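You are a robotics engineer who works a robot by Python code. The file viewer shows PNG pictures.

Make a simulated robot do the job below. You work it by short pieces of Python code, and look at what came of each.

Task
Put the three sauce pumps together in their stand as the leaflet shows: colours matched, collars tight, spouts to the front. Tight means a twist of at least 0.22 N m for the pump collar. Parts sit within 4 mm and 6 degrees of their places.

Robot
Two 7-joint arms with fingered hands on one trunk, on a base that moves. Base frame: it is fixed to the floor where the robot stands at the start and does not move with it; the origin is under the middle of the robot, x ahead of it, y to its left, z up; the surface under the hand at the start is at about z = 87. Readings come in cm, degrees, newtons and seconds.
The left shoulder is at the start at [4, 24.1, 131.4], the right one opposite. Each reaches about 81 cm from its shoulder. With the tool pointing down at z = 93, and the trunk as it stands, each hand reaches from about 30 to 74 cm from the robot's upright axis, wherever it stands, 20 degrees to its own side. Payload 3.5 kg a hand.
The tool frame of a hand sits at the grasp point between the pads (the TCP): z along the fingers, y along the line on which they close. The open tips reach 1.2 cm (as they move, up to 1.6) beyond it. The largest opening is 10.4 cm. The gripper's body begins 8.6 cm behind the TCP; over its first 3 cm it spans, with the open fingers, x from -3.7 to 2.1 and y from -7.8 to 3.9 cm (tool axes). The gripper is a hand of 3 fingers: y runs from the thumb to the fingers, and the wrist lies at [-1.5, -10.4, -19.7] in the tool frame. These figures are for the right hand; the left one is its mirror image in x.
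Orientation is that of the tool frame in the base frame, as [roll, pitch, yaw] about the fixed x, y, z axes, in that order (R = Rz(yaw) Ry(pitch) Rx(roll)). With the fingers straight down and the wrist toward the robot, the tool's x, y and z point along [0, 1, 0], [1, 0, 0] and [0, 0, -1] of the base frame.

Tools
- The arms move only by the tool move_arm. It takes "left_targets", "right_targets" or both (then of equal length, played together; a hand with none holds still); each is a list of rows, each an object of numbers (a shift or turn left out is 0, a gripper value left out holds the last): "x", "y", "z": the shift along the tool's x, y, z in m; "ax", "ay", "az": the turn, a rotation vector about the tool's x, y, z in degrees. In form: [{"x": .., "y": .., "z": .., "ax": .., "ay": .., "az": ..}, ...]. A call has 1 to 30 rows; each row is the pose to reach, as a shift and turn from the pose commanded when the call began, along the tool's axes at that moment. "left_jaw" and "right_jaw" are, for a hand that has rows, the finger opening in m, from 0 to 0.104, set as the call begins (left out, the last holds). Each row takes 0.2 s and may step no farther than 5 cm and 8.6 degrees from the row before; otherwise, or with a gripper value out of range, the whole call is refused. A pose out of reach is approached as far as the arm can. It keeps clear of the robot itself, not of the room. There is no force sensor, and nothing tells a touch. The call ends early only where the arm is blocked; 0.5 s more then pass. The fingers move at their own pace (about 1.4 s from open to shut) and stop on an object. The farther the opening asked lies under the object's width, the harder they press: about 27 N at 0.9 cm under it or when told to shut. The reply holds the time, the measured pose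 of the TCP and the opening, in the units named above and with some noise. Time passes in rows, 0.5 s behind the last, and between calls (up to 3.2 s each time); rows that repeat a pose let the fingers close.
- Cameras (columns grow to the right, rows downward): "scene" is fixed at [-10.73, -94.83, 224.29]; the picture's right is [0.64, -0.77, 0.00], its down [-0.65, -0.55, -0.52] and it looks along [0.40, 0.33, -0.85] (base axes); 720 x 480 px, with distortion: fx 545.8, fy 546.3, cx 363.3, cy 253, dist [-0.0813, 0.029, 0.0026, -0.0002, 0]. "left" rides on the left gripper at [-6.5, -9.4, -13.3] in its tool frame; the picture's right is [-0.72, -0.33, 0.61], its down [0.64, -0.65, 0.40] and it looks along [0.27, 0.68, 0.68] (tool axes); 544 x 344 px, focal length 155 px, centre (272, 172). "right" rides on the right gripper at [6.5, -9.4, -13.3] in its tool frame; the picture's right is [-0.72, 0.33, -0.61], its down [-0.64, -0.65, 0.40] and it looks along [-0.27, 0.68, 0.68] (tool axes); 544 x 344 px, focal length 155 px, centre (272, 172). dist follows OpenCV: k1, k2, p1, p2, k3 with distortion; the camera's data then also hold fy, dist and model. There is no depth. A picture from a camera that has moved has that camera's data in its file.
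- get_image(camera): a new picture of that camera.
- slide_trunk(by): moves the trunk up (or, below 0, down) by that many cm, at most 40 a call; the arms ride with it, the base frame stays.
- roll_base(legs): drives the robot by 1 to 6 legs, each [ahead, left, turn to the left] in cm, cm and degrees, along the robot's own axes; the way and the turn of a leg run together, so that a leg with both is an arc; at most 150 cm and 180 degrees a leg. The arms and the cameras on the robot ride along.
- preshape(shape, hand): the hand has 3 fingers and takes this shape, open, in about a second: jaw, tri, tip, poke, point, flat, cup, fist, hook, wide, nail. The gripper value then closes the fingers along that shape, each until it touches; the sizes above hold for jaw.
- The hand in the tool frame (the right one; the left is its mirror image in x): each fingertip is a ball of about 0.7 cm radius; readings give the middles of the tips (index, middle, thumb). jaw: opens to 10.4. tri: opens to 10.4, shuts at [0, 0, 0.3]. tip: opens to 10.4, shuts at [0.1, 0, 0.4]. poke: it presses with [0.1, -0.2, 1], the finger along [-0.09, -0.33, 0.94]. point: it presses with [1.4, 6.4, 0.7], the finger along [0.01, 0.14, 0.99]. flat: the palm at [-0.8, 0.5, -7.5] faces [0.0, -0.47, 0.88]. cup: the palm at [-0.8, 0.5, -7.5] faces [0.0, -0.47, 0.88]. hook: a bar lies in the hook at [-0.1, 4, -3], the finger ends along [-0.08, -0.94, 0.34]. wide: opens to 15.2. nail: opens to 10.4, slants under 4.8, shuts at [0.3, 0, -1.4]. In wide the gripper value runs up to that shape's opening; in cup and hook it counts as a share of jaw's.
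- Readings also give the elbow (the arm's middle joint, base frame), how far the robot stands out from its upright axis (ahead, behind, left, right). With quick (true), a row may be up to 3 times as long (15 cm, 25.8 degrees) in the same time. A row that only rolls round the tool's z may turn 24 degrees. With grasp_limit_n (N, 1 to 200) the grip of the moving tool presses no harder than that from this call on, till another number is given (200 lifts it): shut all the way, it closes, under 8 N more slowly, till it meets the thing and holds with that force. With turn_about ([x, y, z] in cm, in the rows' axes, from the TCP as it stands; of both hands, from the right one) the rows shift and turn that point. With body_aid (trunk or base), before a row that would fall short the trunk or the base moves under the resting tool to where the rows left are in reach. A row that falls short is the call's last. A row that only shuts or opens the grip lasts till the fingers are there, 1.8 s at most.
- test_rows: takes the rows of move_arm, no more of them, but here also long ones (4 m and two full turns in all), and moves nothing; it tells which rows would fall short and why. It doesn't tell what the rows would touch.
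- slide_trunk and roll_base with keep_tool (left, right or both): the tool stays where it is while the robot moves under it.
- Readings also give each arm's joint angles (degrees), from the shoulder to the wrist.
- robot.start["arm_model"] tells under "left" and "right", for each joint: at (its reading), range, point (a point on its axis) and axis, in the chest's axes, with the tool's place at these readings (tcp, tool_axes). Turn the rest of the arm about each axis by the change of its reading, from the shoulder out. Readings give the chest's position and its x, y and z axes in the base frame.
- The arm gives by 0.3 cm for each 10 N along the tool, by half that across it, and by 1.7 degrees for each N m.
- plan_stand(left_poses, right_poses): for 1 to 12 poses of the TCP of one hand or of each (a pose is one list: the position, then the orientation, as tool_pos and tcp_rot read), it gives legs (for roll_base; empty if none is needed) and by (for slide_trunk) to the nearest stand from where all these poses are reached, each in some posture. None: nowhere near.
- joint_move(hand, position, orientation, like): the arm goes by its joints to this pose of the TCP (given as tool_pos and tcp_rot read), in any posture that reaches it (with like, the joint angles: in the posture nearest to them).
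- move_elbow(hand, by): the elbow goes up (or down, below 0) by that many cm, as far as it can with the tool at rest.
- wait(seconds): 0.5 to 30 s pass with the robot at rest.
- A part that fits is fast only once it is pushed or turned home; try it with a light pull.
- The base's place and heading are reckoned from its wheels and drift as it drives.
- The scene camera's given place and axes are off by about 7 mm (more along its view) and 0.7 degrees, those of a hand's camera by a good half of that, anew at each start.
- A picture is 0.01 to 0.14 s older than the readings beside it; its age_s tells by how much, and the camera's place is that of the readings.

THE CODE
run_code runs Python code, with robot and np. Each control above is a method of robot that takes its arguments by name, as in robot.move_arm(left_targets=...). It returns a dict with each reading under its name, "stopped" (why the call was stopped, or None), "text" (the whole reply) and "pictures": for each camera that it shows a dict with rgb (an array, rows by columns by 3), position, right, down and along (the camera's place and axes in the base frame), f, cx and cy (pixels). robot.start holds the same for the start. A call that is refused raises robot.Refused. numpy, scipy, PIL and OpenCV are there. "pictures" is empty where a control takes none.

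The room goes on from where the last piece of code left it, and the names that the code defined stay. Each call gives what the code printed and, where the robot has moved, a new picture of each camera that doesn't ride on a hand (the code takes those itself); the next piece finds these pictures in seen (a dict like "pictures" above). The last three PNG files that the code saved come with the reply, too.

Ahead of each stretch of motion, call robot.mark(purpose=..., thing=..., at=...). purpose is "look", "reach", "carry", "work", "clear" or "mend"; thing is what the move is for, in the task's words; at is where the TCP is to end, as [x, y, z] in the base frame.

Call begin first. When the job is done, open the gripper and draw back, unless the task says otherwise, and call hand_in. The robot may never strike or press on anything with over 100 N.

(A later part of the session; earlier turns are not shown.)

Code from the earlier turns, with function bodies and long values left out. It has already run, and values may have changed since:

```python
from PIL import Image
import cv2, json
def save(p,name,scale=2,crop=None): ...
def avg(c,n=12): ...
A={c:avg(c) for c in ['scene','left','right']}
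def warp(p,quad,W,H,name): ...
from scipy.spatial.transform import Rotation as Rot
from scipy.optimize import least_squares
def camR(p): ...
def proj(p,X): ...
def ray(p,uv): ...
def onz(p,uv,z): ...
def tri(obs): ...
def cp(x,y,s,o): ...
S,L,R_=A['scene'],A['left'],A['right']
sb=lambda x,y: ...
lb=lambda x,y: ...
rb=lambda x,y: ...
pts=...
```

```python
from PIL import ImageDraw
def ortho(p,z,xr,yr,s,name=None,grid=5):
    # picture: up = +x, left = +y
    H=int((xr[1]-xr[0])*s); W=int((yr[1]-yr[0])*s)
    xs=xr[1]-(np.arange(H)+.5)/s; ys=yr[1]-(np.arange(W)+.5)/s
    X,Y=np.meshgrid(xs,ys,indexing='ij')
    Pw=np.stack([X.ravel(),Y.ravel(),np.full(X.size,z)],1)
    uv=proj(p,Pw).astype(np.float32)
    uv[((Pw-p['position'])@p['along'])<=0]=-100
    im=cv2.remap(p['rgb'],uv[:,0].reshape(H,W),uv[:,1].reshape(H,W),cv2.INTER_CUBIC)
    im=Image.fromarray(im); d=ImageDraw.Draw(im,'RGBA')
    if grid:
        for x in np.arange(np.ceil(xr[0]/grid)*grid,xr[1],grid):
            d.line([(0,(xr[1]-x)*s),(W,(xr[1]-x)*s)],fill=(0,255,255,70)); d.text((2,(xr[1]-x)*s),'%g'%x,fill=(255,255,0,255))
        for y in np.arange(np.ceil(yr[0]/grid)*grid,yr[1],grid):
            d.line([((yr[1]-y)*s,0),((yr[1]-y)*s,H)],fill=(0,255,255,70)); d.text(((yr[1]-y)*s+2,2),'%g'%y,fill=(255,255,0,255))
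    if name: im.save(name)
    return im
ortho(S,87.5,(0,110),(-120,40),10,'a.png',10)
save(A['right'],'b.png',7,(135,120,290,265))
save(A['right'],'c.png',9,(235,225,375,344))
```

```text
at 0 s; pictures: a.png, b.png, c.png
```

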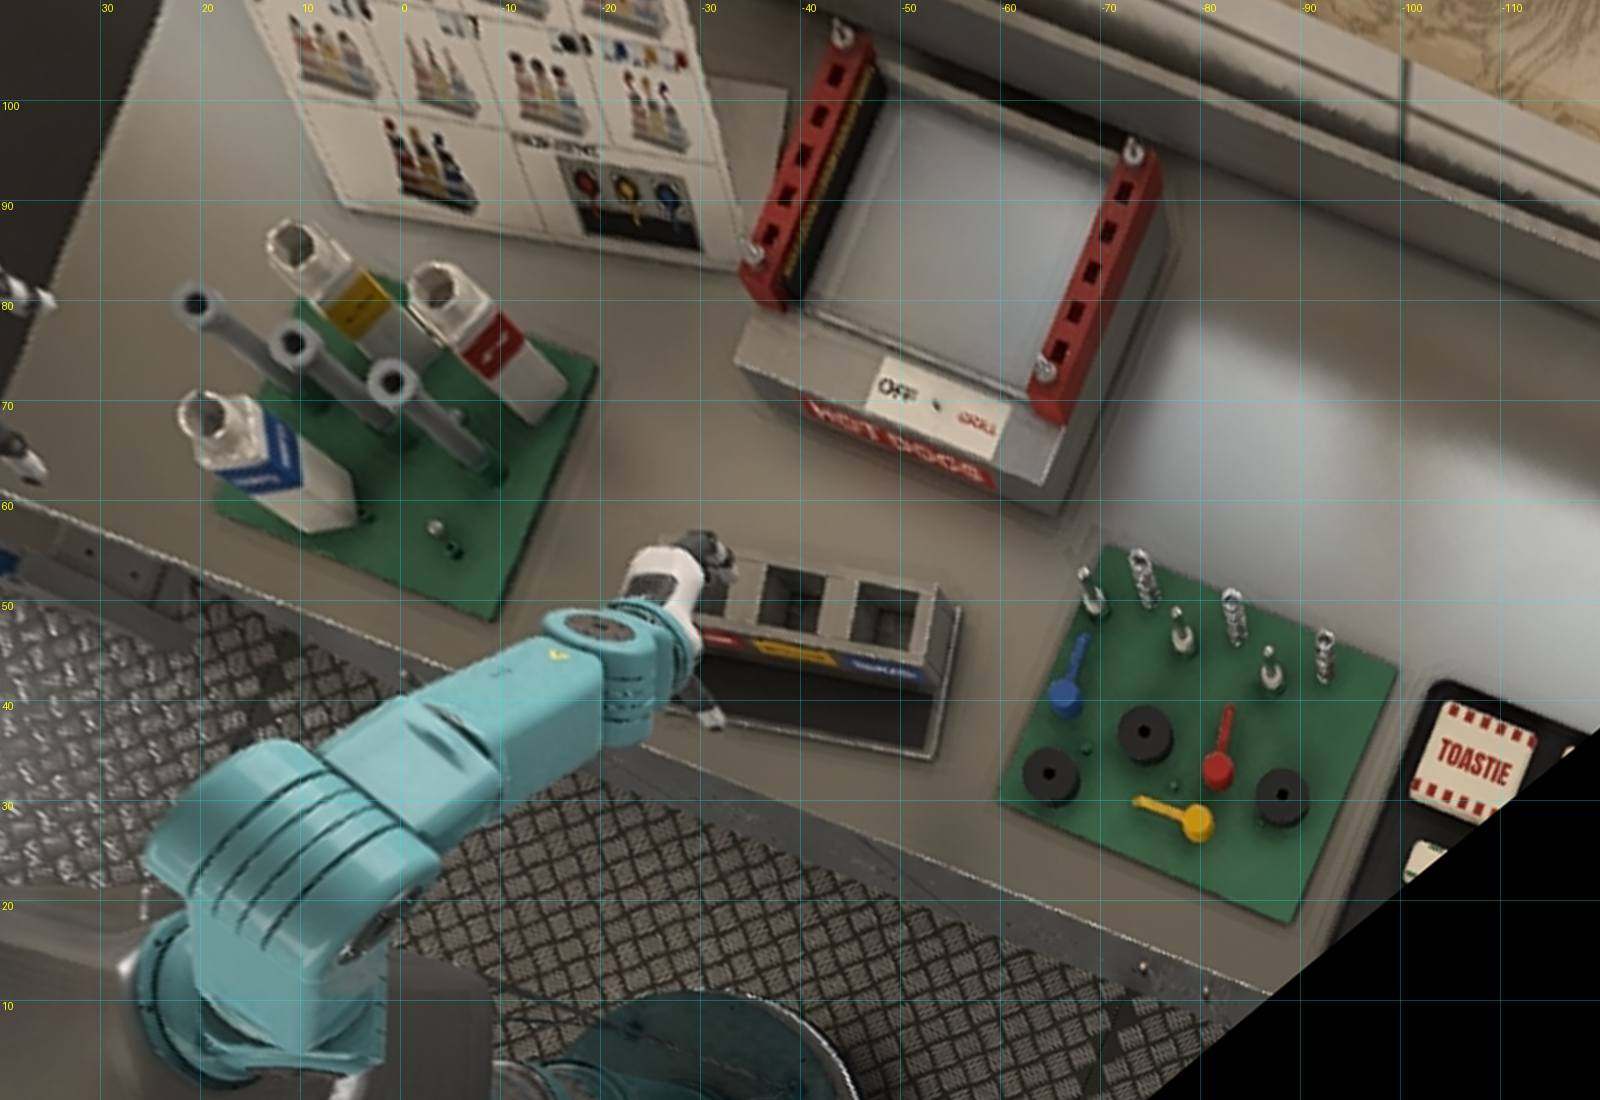

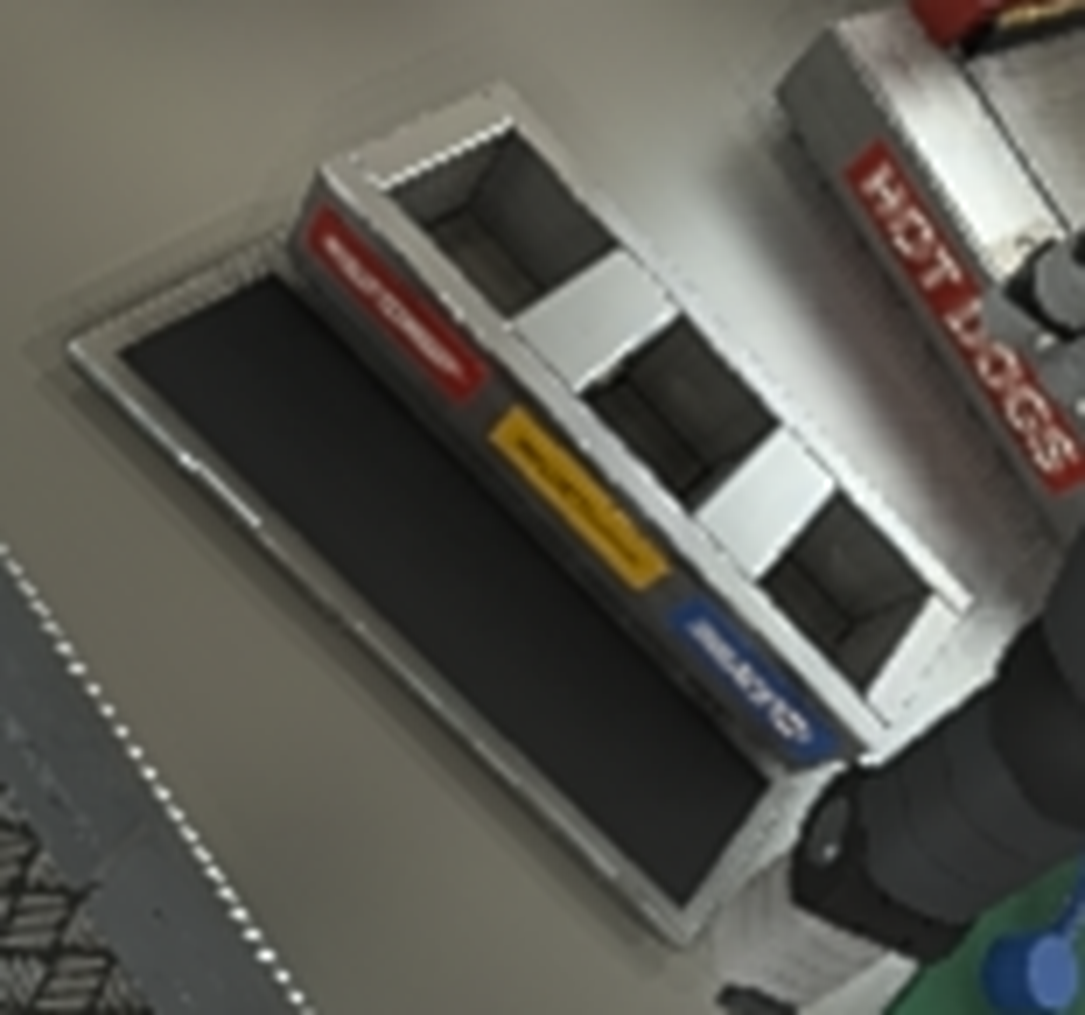

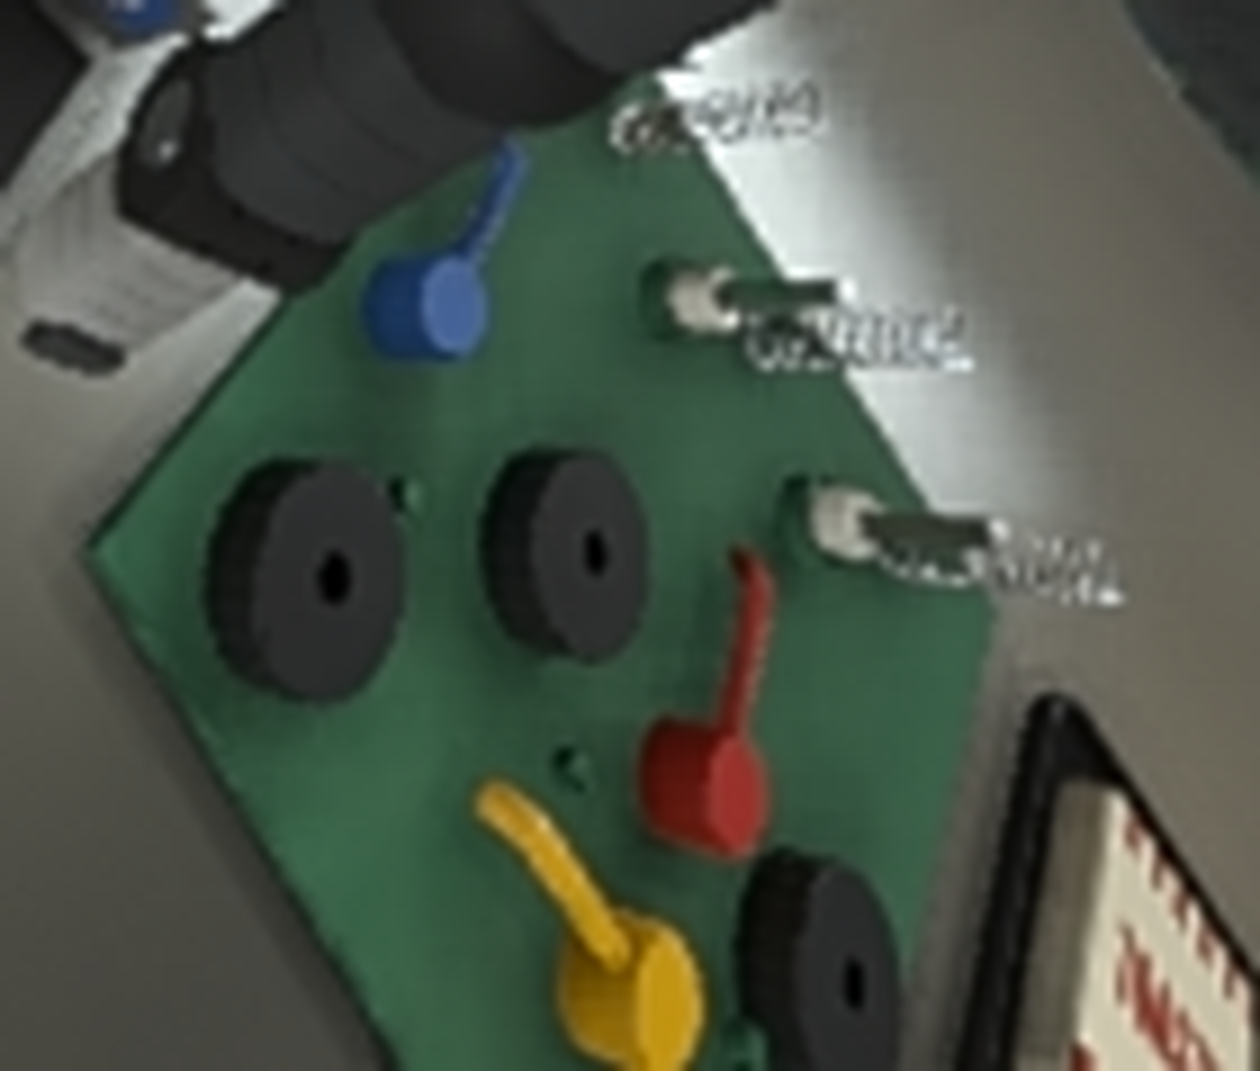

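```python
for i in range(3):
    r=robot.get_image(camera='left'); print(r.keys()); print(r['text']); print(r['pictures']['left']['position'].tolist(),r['pictures']['left']['along'].tolist())
print(robot.start['text'])
r=robot.test_rows(left_targets=[{'x':0.05,'y':0.15,'z':0.2}]); print(r)
import inspect
print([m for m in dir(robot) if not m.startswith('_')])
```

```text
dict_keys(['stopped', 'text', 'taken', 'pictures'])
taken
[37.54, -10.69, 143.22] [0.6831, 0.2679, -0.6794]
dict_keys(['stopped', 'text', 'taken', 'pictures'])
taken
[37.54, -10.69, 143.22] [0.6831, 0.2679, -0.6794]
dict_keys(['stopped', 'text', 'taken', 'pictures'])
taken
[37.54, -10.69, 143.22] [0.6831, 0.2679, -0.6794]
time: 0.0
left_tool_pos: [47.2, -4.03, 129.98]
left_tcp_rot: [-180.0, 0.0, 90.0]
left_grip_width: 10.37
left_shape: jaw
left_fingertips: [[-0.66, 5.75, 0.34], [1.07, 5.92, 0.4], [-0.12, -5.97, 0.15]]
left_joint angles: [97.1, -1.2, -58.2, 87.3, 51.2, -115.2, 69.9]
left_elbow: [34.02, 21.02, 135.0]
right_tool_pos: [35.51, -44.3, 114.27]
right_tcp_rot: [180.0, 0.1, 90.0]
right_grip_width: 10.35
right_shape: jaw
right_fingertips: [[0.59, 5.81, 0.27], [-1.14, 5.91, 0.44], [0.02, -5.89, 0.23]]
right_joint angles: [1.1, 146.2, -37.7, 128.8, 60.6, 2.9, 70.6]
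right_elbow: [7.37, -42.53, 155.25]
trunk travel left (down, up): [-40.9, 34.5]
robot x, y, heading: [0.42, -0.19, -0.1]
stands out: [54.7, 24.0, 30.3, 51.1]
chest position: [2.0, 0.01, 131.56]
chest axes: [[0.9984, 0.0, -0.0569], [0.0, 1.0, 0.0], [0.0569, 0.0, 0.9984]]
{'stopped': None, 'text': 'every row is in reach\nleft fingertips at the last pose, as now bent (base frame): [[67.9, 0.3, 109.7], [68.0, 2.0, 109.6], [56.2, 0.9, 109.8]]', 'every row is in reach': '', 'left fingertips at the last pose, as now bent (base frame)': [[67.9, 0.3, 109.7], [68.0, 2.0, 109.6], [56.2, 0.9, 109.8]], 'pictures': {}}
['Refused', 'start']
at 0 s; pictures: scene
```

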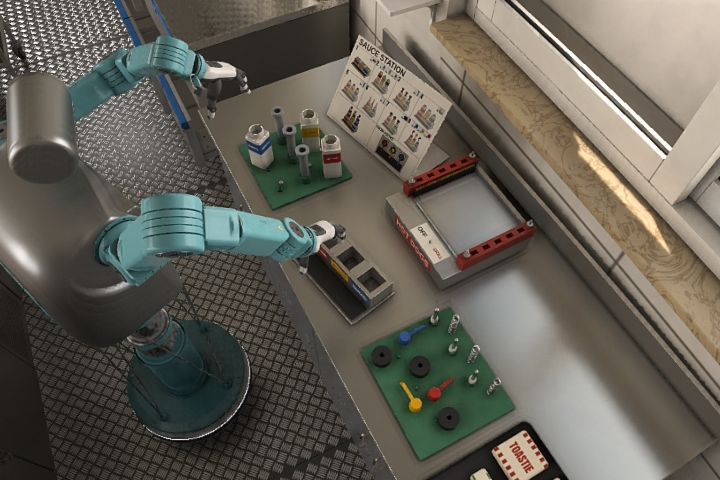

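```python
AM=robot.start['arm_model']
def fk(h,q):
    m=AM[h]; R=np.eye(3); t=np.zeros(3); pts=[]
    for i in range(7):
        a=np.array(m['axis'][i]); a=a/np.linalg.norm(a); p=np.array(m['point'][i])
        pts.append(R@p+t)
        Ri=Rot.from_rotvec(a*np.radians(q[i]-m['at'][i])).as_matrix()
        t=R@(p-Ri@p)+t; R=R@Ri
    return R@np.array(m['tcp'])+t, R@np.array(m['tool_axes']).T, pts
def Rdown(yaw,tilt=0):
    # yaw: azimuth of the tool's y (thumb->fingers); tilt>0 leans the finger direction toward +y
    return Rot.from_euler('xyz',[180,0,90+yaw],degrees=True).as_matrix()@Rot.from_euler('x',-tilt,degrees=True).as_matrix()
def eul(R): return Rot.from_matrix(R).as_euler('xyz',degrees=True)
def pose(p,yaw,tilt=0): return [float(v) for v in list(p)+list(eul(Rdown(yaw,tilt)))]
print(Rdown(0),Rdown(0,20))
for ps in [[pose((82,6.5,88),-10),pose((45.7,-50.5,100),-98),pose((45.7,-50.5,120),-98),pose((73.5,-2,120),-35)],
           [pose((82,6.5,88),-10),pose((45.7,-50.5,100),-8),pose((45.7,-50.5,120),-8),pose((73.5,-2,120),-35)]]:
    print(robot.plan_stand(left_poses=ps)['text'])
for h in ['left','right']:
    m=AM[h]; P_=np.array(m['point']); print(np.linalg.norm(P_[3]-P_[1]),np.linalg.norm(P_[5]-P_[3]), np.array(m['tool_axes'])@(P_[5]-m['tcp']), np.array(m['tool_axes'])@m['axis'][6])
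    print(fk(h,[0,0,0,2,0,0,0]))
```

```text
[[ 0.  1.  0.]
 [ 1. -0. -0.]
 [ 0.  0. -1.]] [[ 0.    0.94  0.34]
 [ 1.   -0.   -0.  ]
 [ 0.    0.34 -0.94]]
legs: [[7.5, -7.5, 0.0], [0.0, 0.0, -60.0]]
by: -10.0
legs: [[15.0, -15.0, 0.0], [0.0, 0.0, -60.0]]
by: 0.0
30.298729346294373 27.98905857652236 [  1.5  -10.45 -19.72] [-0.  -0.6 -0.8]
(array([  0.22,  22.54, -80.24]), array([[-0.  ,  0.82, -0.57],
       [ 1.  ,  0.  , -0.  ],
       [-0.  , -0.57, -0.82]]), [array([ 2.  , 17.35,  0.  ]), array([ 2.  , 24.05,  0.  ]), array([ 2.  , 24.06, -9.05]), array([  4.88,  24.05, -30.16]), array([  2.32,  24.05, -39.17]), array([  2.98,  24.04, -58.09]), array([  3.17,  24.05, -63.58])])
30.301131992056003 27.99326168919942 [ -1.51 -10.45 -19.73] [-0.   0.6  0.8]
(array([  0.21, -22.53, -80.24]), array([[ 0.  ,  0.82, -0.57],
       [ 1.  , -0.  ,  0.  ],
       [-0.  , -0.57, -0.82]]), [array([  2.  , -17.35,   0.  ]), array([  2.  , -24.05,   0.  ]), array([  2.  , -24.05,  -9.05]), array([  4.87, -24.05, -30.16]), array([  2.31, -24.04, -39.17]), array([  2.97, -24.04, -58.09]), array([  3.16, -24.04, -63.59])])
at 0 s; pictures: scene
```

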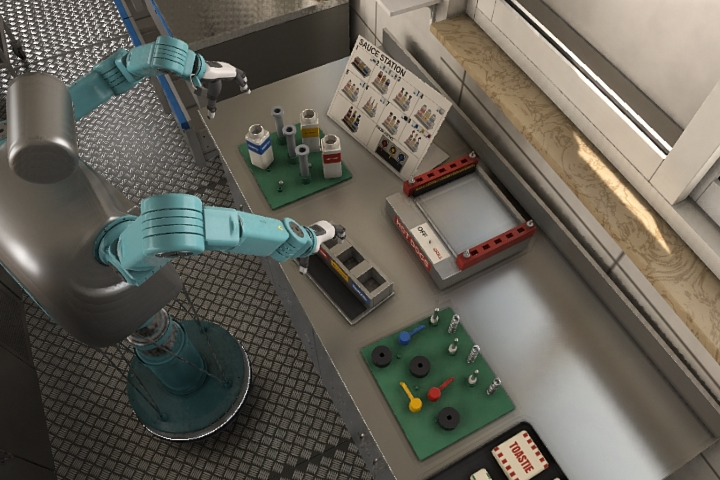

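```python
def Rz(d): return Rot.from_euler('z',d,degrees=True).as_matrix()
CH0=np.array(robot.start['chest axes']).T; CP0=np.array(robot.start['chest position'])
def ik(h,p,R,chest,q0,w=0.02,qpref=None):
    cpz,cR=chest
    pl=cR.T@(np.array(p,float)-cpz); Rl=cR.T@R
    rg=np.array(AM[h]['range']); mid=rg.mean(1); half=(rg[:,1]-rg[:,0])/2
    def f(q):
        t,Rr,_=fk(h,q)
        reg=w*((q-mid)/half)**3*10 if qpref is None else w*(q-qpref)*0.1
        return np.r_[t-pl,Rot.from_matrix(Rl.T@Rr).as_rotvec()*30,reg]
    s=least_squares(f,np.clip(q0,rg[:,0]+.1,rg[:,1]-.1),bounds=(rg[:,0],rg[:,1]),max_nfev=60)
    q=s.x; t,Rr,pts=fk(h,q)
    return q,np.linalg.norm(s.fun[:6]),np.min(np.minimum(q-rg[:,0],rg[:,1]-q)),cR@pts[3]+cpz
def chest_at(x,y,hd,dz=0): return (np.array([x,y,0])+Rz(hd)@(CP0-[0.42,-0.19,0])+[0,0,dz],Rz(hd)@CH0)
def wdist(h,p,R,chest):
    w=np.array(p)+R@np.array([1.5 if h=='left' else -1.5,-10.45,-19.72]); s=chest[0]+chest[1]@np.array(AM[h]['point'][1]); return np.linalg.norm(w-s)
keys=[((82,6.5,88),-10),((45.7,-50.5,100),-98),((45.7,-50.5,120),-98),((45.7,-50.5,120),-8),((48.5,-32.5,120),-8),((48.5,-32.5,120),-98),((45.7,-50.5,120),-60),((73.5,-2,120),-35),((58.7,5,120),0),((56.5,-5.5,88),-10)]
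for st in [(5,-10,-50,0),(7.5,-7.5,-60,0),(5,-12,-60,0),(5,-12,-60,-5),(6,-14,-55,-5),(6,-14,-55,0)]:
    ch=chest_at(*st); print(st,'n=%.1f'%(st[0]*.93-.367*st[1]),np.array([wdist('left',p,Rdown(y),ch) for p,y in keys]))
# bottle corners at foot
for nm,c in {'red':[(797,708),(935,695)],'yel':[(622,500),(757,490)],'blue':[(212,590),(315,637),(392,555)]}.items():
    Q=np.array([onz(*sb(*u),88) for u in c]); d=np.diff(Q,axis=0); print(nm,Q,np.linalg.norm(d,axis=1),np.degrees(np.arctan2(d[:,1],d[:,0])))
print(onz(S,(0,280),87),onz(S,(50,470),87),onz(S,(0,280),0),onz(S,(50,470),0))
```

```text
(5, -10, -50, 0) n=8.3 [52.3  50.23 49.53 51.99 35.7  36.84 47.09 40.84 24.13 31.82]
(7.5, -7.5, -60, 0) n=9.7 [48.67 47.21 46.47 50.06 33.17 32.96 44.54 36.65 20.39 28.96]
(5, -12, -60, 0) n=9.1 [51.75 44.39 43.6  46.01 29.78 31.68 41.08 39.75 24.02 30.21]
(5, -12, -60, -5) n=9.1 [49.65 43.33 44.82 47.17 31.54 33.34 42.37 41.09 26.16 26.46]
(6, -14, -55, -5) n=10.7 [49.55 43.23 44.72 47.1  31.46 33.22 42.28 40.98 26.08 26.37]
(6, -14, -55, 0) n=10.7 [51.65 44.29 43.5  45.94 29.7  31.56 40.99 39.64 23.93 30.13]
red [[ 67.07 -13.56  88.  ]
 [ 71.12 -17.38  88.  ]] [5.56] [-43.34]
yel [[70.68 -0.51 88.  ]
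 [74.67 -4.46 88.  ]] [5.61] [-44.75]
blue [[56.39  9.14 88.  ]
 [57.32  4.06 88.  ]
 [62.44  4.75 88.  ]] [5.17 5.17] [-79.61   7.7 ]
[-21.87  35.73  87.  ] [-42.41 -21.84  87.  ] [-28.94 118.47   0.  ] [-62.48  24.41   0.  ]
at 0 s; pictures: none, as the robot has not moved
```

```python
qL0=np.array(robot.start['left_joint angles']); qR0=np.array(robot.start['right_joint angles'])
keys=[((70.6,-14,100),-44),((70.6,-14,122),-44),((48.5,-32.5,100),-8),((48.5,-32.5,120),-8),((45.7,-50.5,100),-8),((45.7,-50.5,120),-8),((45.7,-50.5,120),-60),((73.5,-2,120),-44),((58.7,5,120),9),((58.7,5,100),9),((56.5,-5.5,88),-20),((82,6.5,88),-10),((68.9,6.5,120),-10)]
for st in [(3,-10,-40,0),(3,-12,-48,0),(3,-12,-48,8),(3,-18,-42,0)]:
    ch=chest_at(*st); print(st,'n=%.1f'%(st[0]*.93-.367*st[1]))
    for p,y in keys:
        best=None
        for q0 in [np.array([40,40,-40,90,40,-30,30.]),qL0]:
            q,e,m,el=ik('left',p,Rdown(y),ch,q0)
            if best is None or (e<.3 and m>best[2]) or (best[1]>.3 and e<best[1]): best=(q,e,m,el)
        print('  ',p,y,np.round(best[0]),'%.1f %.0f'%best[1:3],np.round(best[3]),'%.0f'%wdist('left',p,Rdown(y),ch))
```

```text
(3, -10, -40, 0) n=6.5
   (70.6, -14, 100) -44 [ 52.  62. -55.  87.  60. -52.  21.] 0.0 57 [ 48.  17. 122.] 46
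   (70.6, -14, 122) -44 [ 96.  65. -74.  88.  78. -73.  19.] 0.0 42 [ 50.  17. 133.] 46
   (48.5, -32.5, 100) -8 [  85.   24. -102.  101.   45.  -92.  115.] 0.0 23 [ 49.  -5. 127.] 41
   (48.5, -32.5, 120) -8 [ 121.   23. -108.  103.   78.  -90.  109.] 0.0 25 [ 47.  -3. 144.] 41
   (45.7, -50.5, 100) -8 [ 77. -17. -86.  36.  37. -82.  91.] 0.0 6 [ 35. -20. 124.] 57
   (45.7, -50.5, 120) -8 [105. -15. -94.  41.  66. -92.  86.] 0.0 8 [ 36. -20. 137.] 56
   (45.7, -50.5, 120) -60 [100.   5. -84.  65.  69. -71.  43.] 0.0 28 [ 44. -13. 135.] 52
   (73.5, -2, 120) -44 [ 75.  78. -52.  86.  84. -73.   1.] 0.0 42 [ 47.  23. 130.] 46
   (58.7, 5, 120) 9 [ 34. 115. -25. 134.  74. -77.  87.] 0.0 10 [ 36.  30. 143.] 28
   (58.7, 5, 100) 9 [ 24.  96. -52. 131.  33. -69. 107.] 0.0 13 [ 42.  29. 133.] 29
   (56.5, -5.5, 88) -20 [  9.  67. -43. 116.  14. -59.  79.] 0.0 28 [ 41.  25. 118.] 36
   (82, 6.5, 88) -10 [ 36.  51. -25.  43.  51. -39.  11.] 0.0 41 [ 46.  15. 116.] 56
   (68.9, 6.5, 120) -10 [ 34. 106. -27. 108.  78. -64.  47.] 0.0 36 [ 39.  30. 139.] 39
(3, -12, -48, 0) n=7.2
   (70.6, -14, 100) -44 [ 32.  79. -41.  96.  63. -44.  26.] 0.0 48 [ 49.  17. 126.] 43
   (70.6, -14, 122) -44 [ 87.  82. -64.  97.  80. -75.  19.] 0.0 40 [ 50.  16. 132.] 43
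   (48.5, -32.5, 100) -8 [  85.   37. -103.  114.   44.  -95.  121.] 0.0 20 [ 52.  -6. 127.] 36
   (48.5, -32.5, 120) -8 [ 125.   37. -110.  116.   78.  -94.  115.] 0.0 21 [ 50.  -5. 144.] 36
   (45.7, -50.5, 100) -8 [ 82.   4. -95.  65.  46. -89. 106.] 0.0 26 [ 43. -21. 125.] 52
   (45.7, -50.5, 120) -8 [ 113.    4. -105.   68.   77.  -93.  102.] 0.0 22 [ 42. -20. 141.] 51
   (45.7, -50.5, 120) -60 [102.  22. -87.  84.  68. -74.  53.] 0.0 41 [ 49. -14. 136.] 47
   (73.5, -2, 120) -44 [-11.  79.  42.  91.  81. -80.  -2.] 0.0 35 [ 46.  21. 127.] 45
   (58.7, 5, 120) 9 [ 70. 125. -56. 138.  73. -80.  77.] 0.0 6 [ 34.  29. 139.] 26
   (58.7, 5, 100) 9 [ 45. 112. -83. 135.  27. -59. 115.] 0.0 9 [ 41.  25. 138.] 28
   (56.5, -5.5, 88) -20 [  2.  85. -50. 121.   4. -52. 106.] 0.0 23 [ 47.  20. 126.] 34
   (82, 6.5, 88) -10 [ 12.  62. -13.  52.  60. -35.  14.] 0.0 50 [ 46.  16. 118.] 55
   (68.9, 6.5, 120) -10 [ 73. 116. -62. 112.  79. -66.  40.] 0.0 31 [ 38.  28. 137.] 37
(3, -12, -48, 8) n=7.2
   (70.6, -14, 100) -44 [ 25.  70. -41.  88.  57. -37.  24.] 0.0 56 [ 48.  15. 129.] 46
   (70.6, -14, 122) -44 [ 48.  83. -36. 101.  74. -64.  21.] 0.0 43 [ 49.  18. 137.] 41
   (48.5, -32.5, 100) -8 [ 62.  36. -89. 105.  27. -95. 114.] 0.0 20 [ 50.  -5. 126.] 40
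   (48.5, -32.5, 120) -8 [ 111.   37. -111.  119.   66.  -94.  121.] 0.0 21 [ 52.  -6. 147.] 35
   (45.7, -50.5, 100) -8 [ 66.  -0. -83.  54.  27. -85. 100.] 0.0 23 [ 39. -21. 126.] 54
   (45.7, -50.5, 120) -8 [ 102.    5. -104.   71.   67.  -91.  107.] 0.0 24 [ 43. -21. 143.] 51
   (45.7, -50.5, 120) -60 [ 90.  23. -85.  87.  57. -71.  56.] 0.0 44 [ 49. -14. 138.] 46
   (73.5, -2, 120) -44 [-13.  71.  37.  94.  75. -73.  -4.] 0.0 42 [ 45.  21. 131.] 44
   (58.7, 5, 120) 9 [ 66. 123. -73. 141.  56. -70.  88.] 0.0 3 [ 35.  29. 147.] 25
   (58.7, 5, 100) 9 [ 27.  99. -80. 125.  13. -57. 129.] 0.0 19 [ 46.  22. 142.] 32
   (56.5, -5.5, 88) -20 [ -9.  68. -38. 106.  -2. -47.  97.] 0.0 38 [ 43.  20. 126.] 40
   (82, 6.5, 88) -10 [ 37.  49. -42.  12. 102. -22. -28.] 0.3 10 [ 48.   6. 123.] 59
   (68.9, 6.5, 120) -10 [ 67. 117. -74. 114.  70. -50.  49.] 0.0 30 [ 38.  28. 145.] 36
(3, -18, -42, 0) n=9.4
   (70.6, -14, 100) -44 [ 32.  76. -40.  93.  69. -45.  14.] 0.0 51 [ 46.  15. 125.] 44
   (70.6, -14, 122) -44 [ 88.  81. -65.  95.  83. -74.  12.] 0.0 41 [ 47.  14. 132.] 44
   (48.5, -32.5, 100) -8 [  83.   40. -102.  120.   41.  -96.  119.] 0.0 19 [ 52.  -6. 126.] 34
   (48.5, -32.5, 120) -8 [ 125.   40. -109.  123.   77.  -94.  113.] 0.0 21 [ 50.  -4. 144.] 33
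   (45.7, -50.5, 100) -8 [ 84.   7. -99.  78.  47. -90. 111.] 0.0 25 [ 45. -22. 126.] 49
   (45.7, -50.5, 120) -8 [ 116.    6. -106.   81.   79.  -91.  106.] 0.0 24 [ 43. -21. 143.] 48
   (45.7, -50.5, 120) -60 [103.  24. -87.  93.  69. -74.  55.] 0.0 41 [ 49. -14. 136.] 44
   (73.5, -2, 120) -44 [ -2.  85.  28.  85.  88. -75. -10.] 0.0 40 [ 44.  18. 130.] 47
   (58.7, 5, 120) 9 [ 73. 123. -59. 133.  73. -76.  68.] 0.0 11 [ 30.  26. 138.] 28
   (58.7, 5, 100) 9 [ 44. 112. -82. 130.  28. -51. 108.] 0.0 14 [ 37.  23. 138.] 30
   (56.5, -5.5, 88) -20 [  4.  87. -54. 118.   3. -44. 103.] 0.0 26 [ 43.  19. 128.] 35
   (82, 6.5, 88) -10 [ 26.  55.  -9.  38.  62. -39.  -9.] 0.0 36 [ 45.   9. 116.] 57
   (68.9, 6.5, 120) -10 [ 70. 113. -60. 105.  82. -63.  31.] 0.0 34 [ 35.  24. 136.] 40
at 0 s; pictures: none, as the robot has not moved
```

```python
LOG=[]; IMS=[]
ST=dict(robot.start)
def upd(r):
    global ST
    if 'left_tool_pos' in r: ST=r; LOG.append({k:v for k,v in r.items() if k!='pictures'})
    if r.get('stopped'): print('STOPPED:',r['stopped'])
    return r
def brief(h):
    print('t',ST['time'],h,ST[h+'_tool_pos'],ST[h+'_tcp_rot'],'w',ST[h+'_grip_width'],'q',ST[h+'_joint angles'],'chest',ST['chest position'])
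def snap(c,n=4):
    p=avg(c,n); p['cam']=c; p['st']={k:v for k,v in ST.items() if k!='pictures'}; p['id']=len(IMS); IMS.append(p); return p
for c in ['scene','left','right']:
    A[c]['cam']=c; A[c]['st']={k:v for k,v in ST.items() if k!='pictures'}; A[c]['id']=len(IMS); IMS.append(A[c])
robot.mark(purpose='reach',thing='ketchup bottle',at=[34,-49.5,130])
r=upd(robot.roll_base(legs=[[7.8,-12.1,-44]])); print(r['text'])
s1=snap('scene',8); l1=snap('left',8); r1=snap('right',8)
print(l1['position'],r1['position'])
save(s1,'s.png',2.5); save(l1,'l.png',2.5); save(r1,'r.png',2.5)
```

```text
time: 3.0
left_tool_pos: [33.79, -49.11, 130.04]
left_tcp_rot: [-180.0, 0.1, 46.2]
left_grip_width: 10.37
left_shape: jaw
left_fingertips: [[-0.66, 5.75, 0.34], [1.07, 5.92, 0.4], [-0.12, -5.97, 0.15]]
left_joint angles: [97.1, -1.2, -58.2, 87.3, 51.2, -115.2, 69.9]
left_elbow: [42.06, -21.87, 135.06]
right_tool_pos: [-2.35, -70.09, 114.16]
right_tcp_rot: [180.0, 0.0, 46.2]
right_grip_width: 10.35
right_shape: jaw
right_fingertips: [[0.59, 5.81, 0.27], [-1.14, 5.91, 0.44], [0.02, -5.89, 0.23]]
right_joint angles: [1.1, 146.2, -37.7, 128.8, 60.6, 2.9, 70.6]
right_elbow: [-21.46, -49.14, 155.16]
trunk travel left (down, up): [-40.9, 34.5]
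robot x, y, heading: [2.72, -13.88, -43.9]
stands out: [54.7, 24.0, 30.4, 51.1]
chest position: [4.1, -14.84, 131.38]
chest axes: [[0.721, -0.6906, -0.0569], [0.6917, 0.7222, -0.0002], [0.0412, -0.0392, 0.9984]]
[ 22.39 -47.31 143.32] [ -4.68 -59.   127.67]
at 3 s; pictures: scene, s.png, l.png, r.png
```

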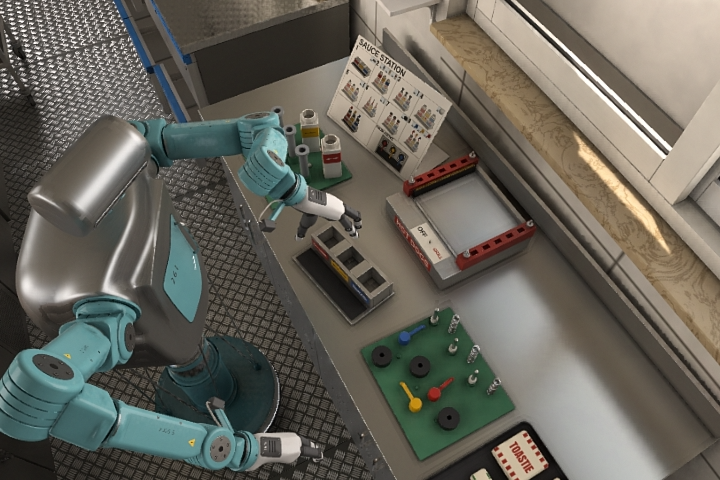

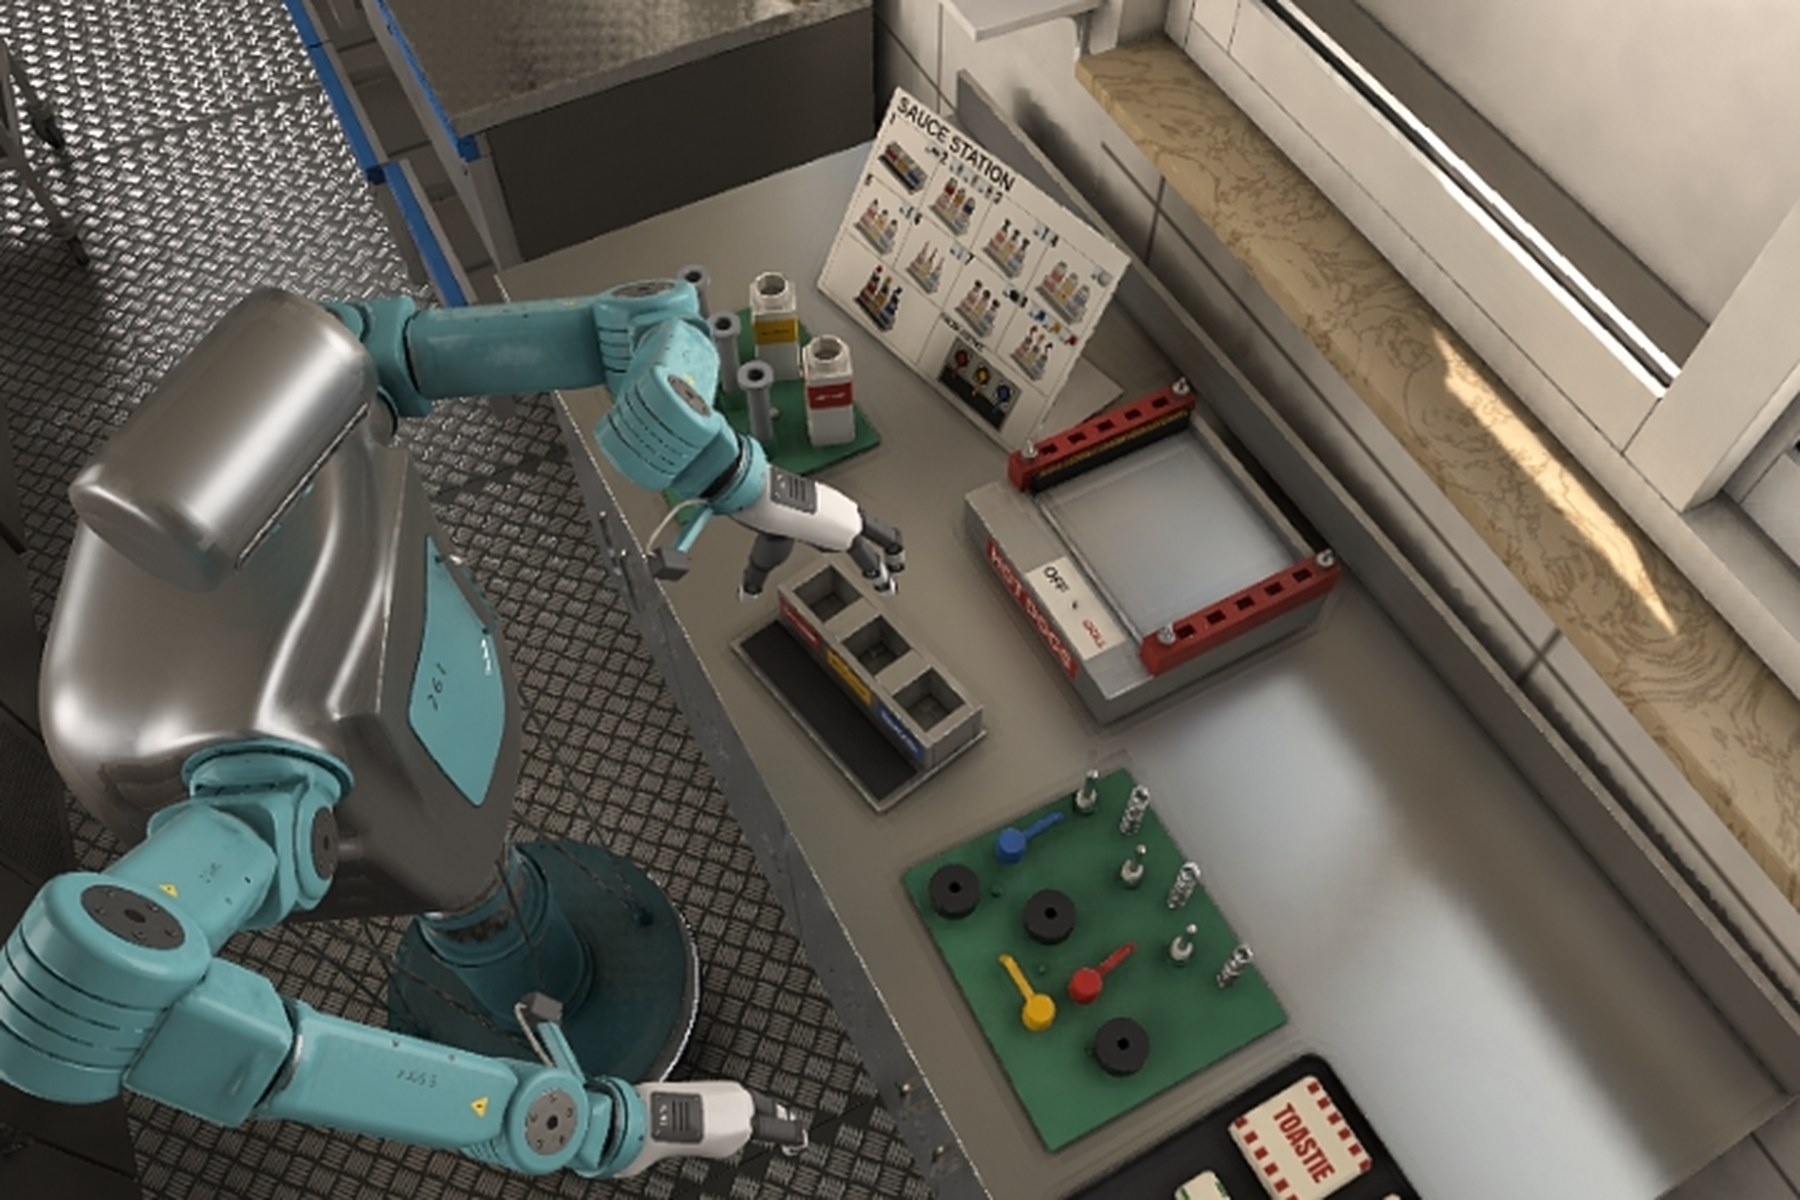

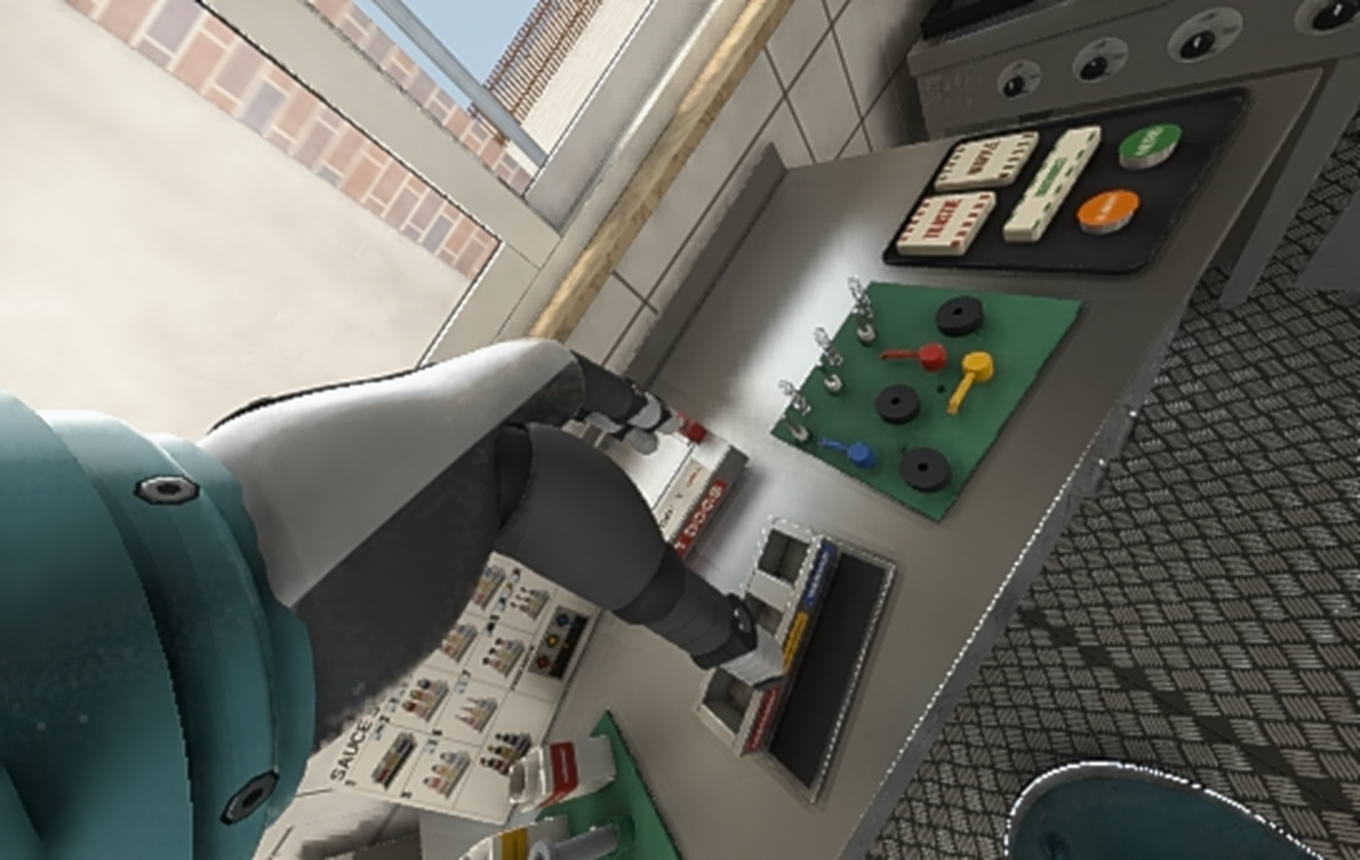

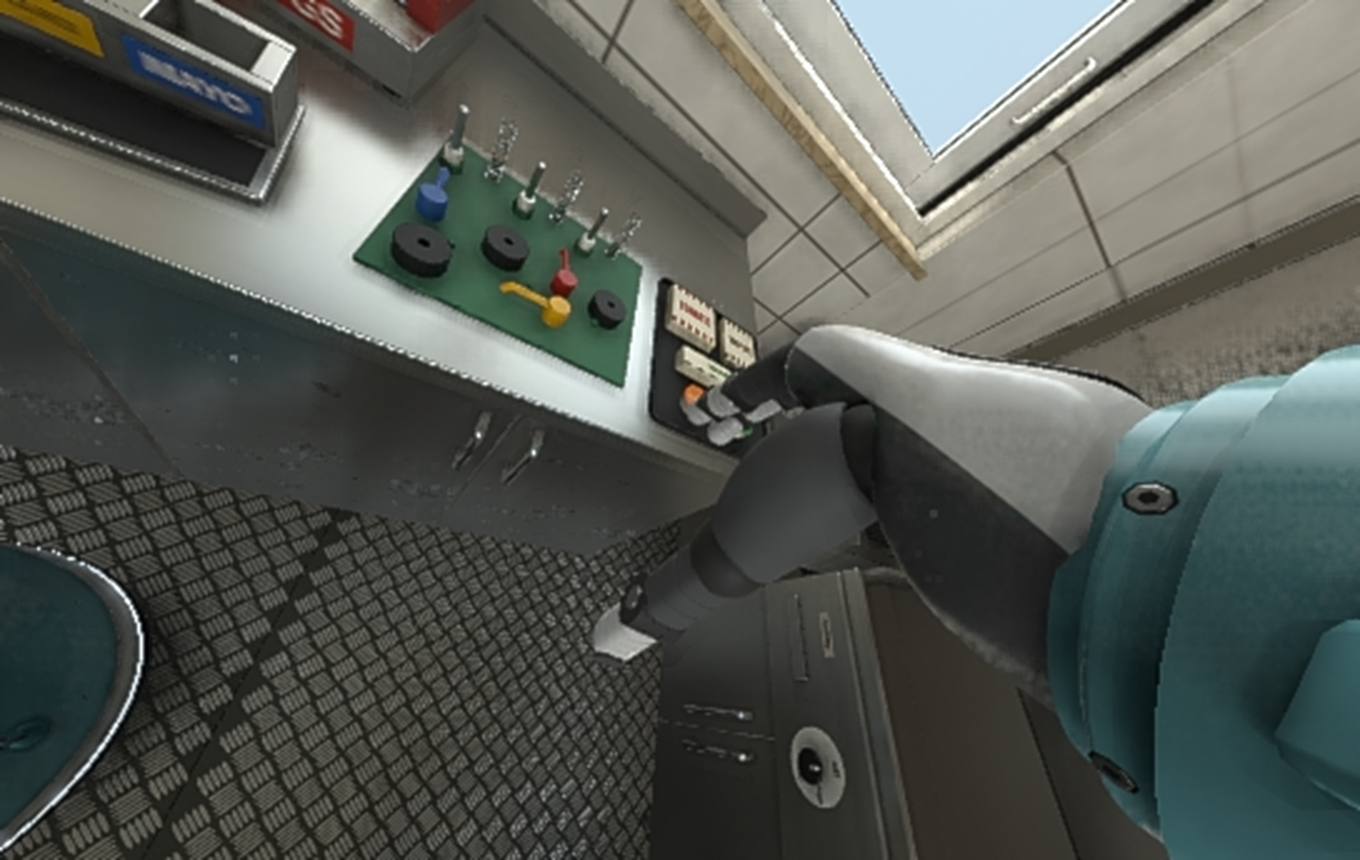

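```python
from scipy.spatial.transform import Slerp
from scipy.interpolate import CubicSpline, PchipInterpolator
CMD={'left':(np.array([33.73,-49.11,130.03]),Rdown(-43.8)),'right':(np.array([-2.35,-70.09,114.2]),Rdown(-43.8))}
def meas(h,st=None):
    st=st or ST
    return np.array(st[h+'_tool_pos'],float),Rot.from_euler('xyz',st[h+'_tcp_rot'],degrees=True).as_matrix()
def yawof(R): return np.degrees(np.arctan2(R[1,1],R[0,1]))
def torow(h,p,R):
    p0,R0=CMD[h]; d=R0.T@(np.array(p)-p0)/100; a=Rot.from_matrix(R0.T@R).as_rotvec(degrees=True)
    return dict(x=float(d[0]),y=float(d[1]),z=float(d[2]),ax=float(a[0]),ay=float(a[1]),az=float(a[2]))
def path(h,wps,v=4.0,w=7.0,blend=3.0,ease=True,vend=None):
    """wps: list of (pos, R). Polyline with rounded corners, sampled in rows of at most v cm and w degrees."""
    Ps=[CMD[h][0]]+[np.array(p,float) for p,_ in wps]; Rs=Rot.from_matrix([CMD[h][1]]+[R for _,R in wps])
    cost=[max(np.linalg.norm(Ps[i+1]-Ps[i])/v,np.degrees((Rs[i].inv()*Rs[i+1]).magnitude())/w,1e-3) for i in range(len(Ps)-1)]
    T=np.r_[0,np.cumsum(cost)]; sl=Slerp(T,Rs); Ps=np.array(Ps)
    def pos(t):
        lin=lambda t:np.array([np.interp(t,T,Ps[:,k]) for k in range(3)])
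        for i in range(1,len(T)-1):
            b=min(blend/v,cost[i-1]/2,cost[i]/2)
            if abs(t-T[i])<b:
                u=(t-T[i]+b)/(2*b); return (1-u)**2*lin(T[i]-b)+2*u*(1-u)*Ps[i]+u*u*lin(T[i]+b)
        return lin(t)
    tot=T[-1]
    n=max(1,int(np.ceil(tot-1e-6)))
    while True:
        wt=np.ones(n)
        if ease and n>=3: wt[0]=.6; wt[-1]=.45
        if ease and n>=6: wt[-1]=.3; wt[-2]=.7
        if wt.sum()>=tot-1e-6: break
        n+=1
    ts=np.minimum(np.cumsum(wt)/wt.sum()*tot,tot)
    return [(pos(t),sl(t).as_matrix()) for t in ts]
def play(h,poses,jaw=None,test=True,**kw):
    assert len(poses)<=30,len(poses)
    rows=[torow(h,p,R) for p,R in poses]
    if test:
        t=robot.test_rows(**{h+'_targets':rows})
        if 'every row is in reach' not in t['text']:
            print('TEST:',t['text']); raise RuntimeError('not in reach')
    a={h+'_targets':rows}
    if jaw is not None: a[h+'_jaw']=jaw/100
    r=upd(robot.move_arm(**a,**kw))
    CMD[h]=(np.array(poses[-1][0],float),poses[-1][1])
    p,R=meas(h)
    print('t %.1f %s rows %d cmd'%(r['time'],h,len(rows)),CMD[h][0],'yaw %.1f'%yawof(CMD[h][1]),'err',p-CMD[h][0],Rot.from_matrix(R@CMD[h][1].T).as_rotvec(degrees=True),'w',r[h+'_grip_width'],'q',np.round(r[h+'_joint angles']).astype(int),'chz',r['chest position'][2])
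    extra=[l for l in r['text'].split('\n') if not l.startswith(('time','left_','right_','trunk travel','robot x','stands out','chest '))]
    if extra: print('  NOTE',extra)
    return r
def go(h,wps,jaw=None,v=4.0,w=7.0,blend=3.0,hold=0,**kw):
    ps=path(h,wps,v,w,blend); ps+= [ps[-1]]*hold
    return play(h,ps,jaw,**kw)
robot.mark(purpose='reach',thing='ketchup bottle',at=[70.6,-14,100])
go('left',[((52,-33,120),Rdown(-43.8))],jaw=7.8)
l2=snap('left',8); save(l2,'l.png',2.5)
```

```text
t 5.0 left rows 8 cmd [ 52. -33. 120.] yaw -43.8 err [ 0.11 -0.17 -0.07] [-0.07  0.07 -0.  ] w 7.93 q [ 91  49 -71 116  62 -90  62] chz 131.54
  NOTE ["left joints allow a turn about the tool's z of: [170.0, -140.0]"]
at 5 s; pictures: scene, l.png
```

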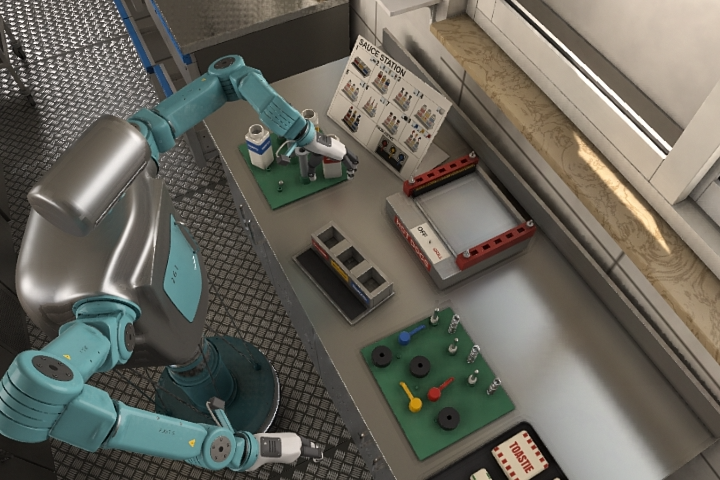

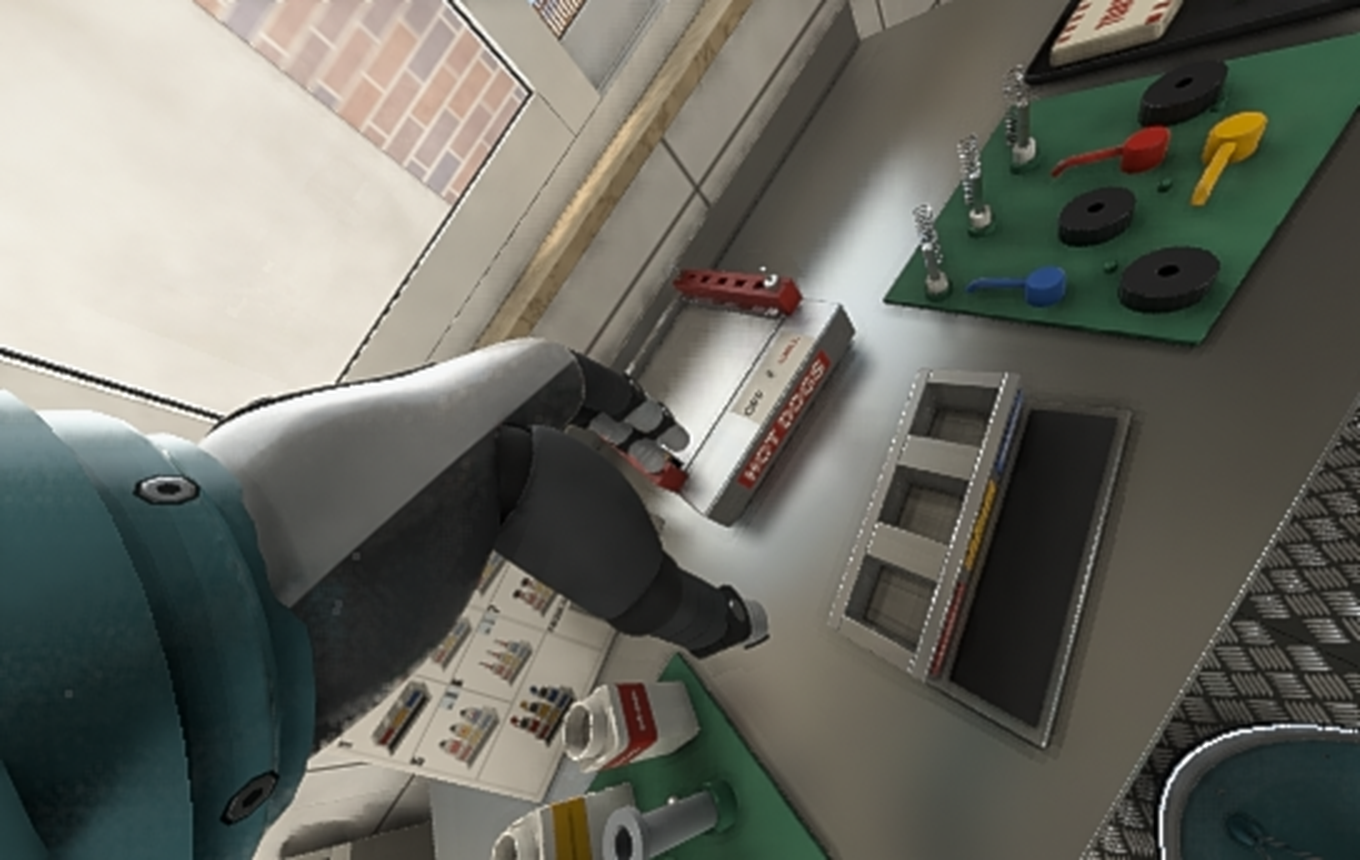

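```python
go('left',[((70.4,-14,111),Rdown(-43.8))])
l3=snap('left',8); save(l3,'l.png',2.5)
print(l3['position'],l3['age_s'],CMD['left'][0]+CMD['left'][1]@[-6.5,-9.4,-13.3])
```

```text
t 7.3 left rows 9 cmd [ 70.4 -14.  111. ] yaw -43.8 err [-0.01  0.01  0.09] [-0.07  0.07 -0.  ] w 7.93 q [ 74  81 -70  98  75 -56  20] chz 131.51
  NOTE ["left joints allow a turn about the tool's z of: [100.0, -160.0]"]
[ 58.96 -12.23 124.28] 0.018 [ 59.12 -12.19 124.3 ]
at 7 s; pictures: scene, l.png
```

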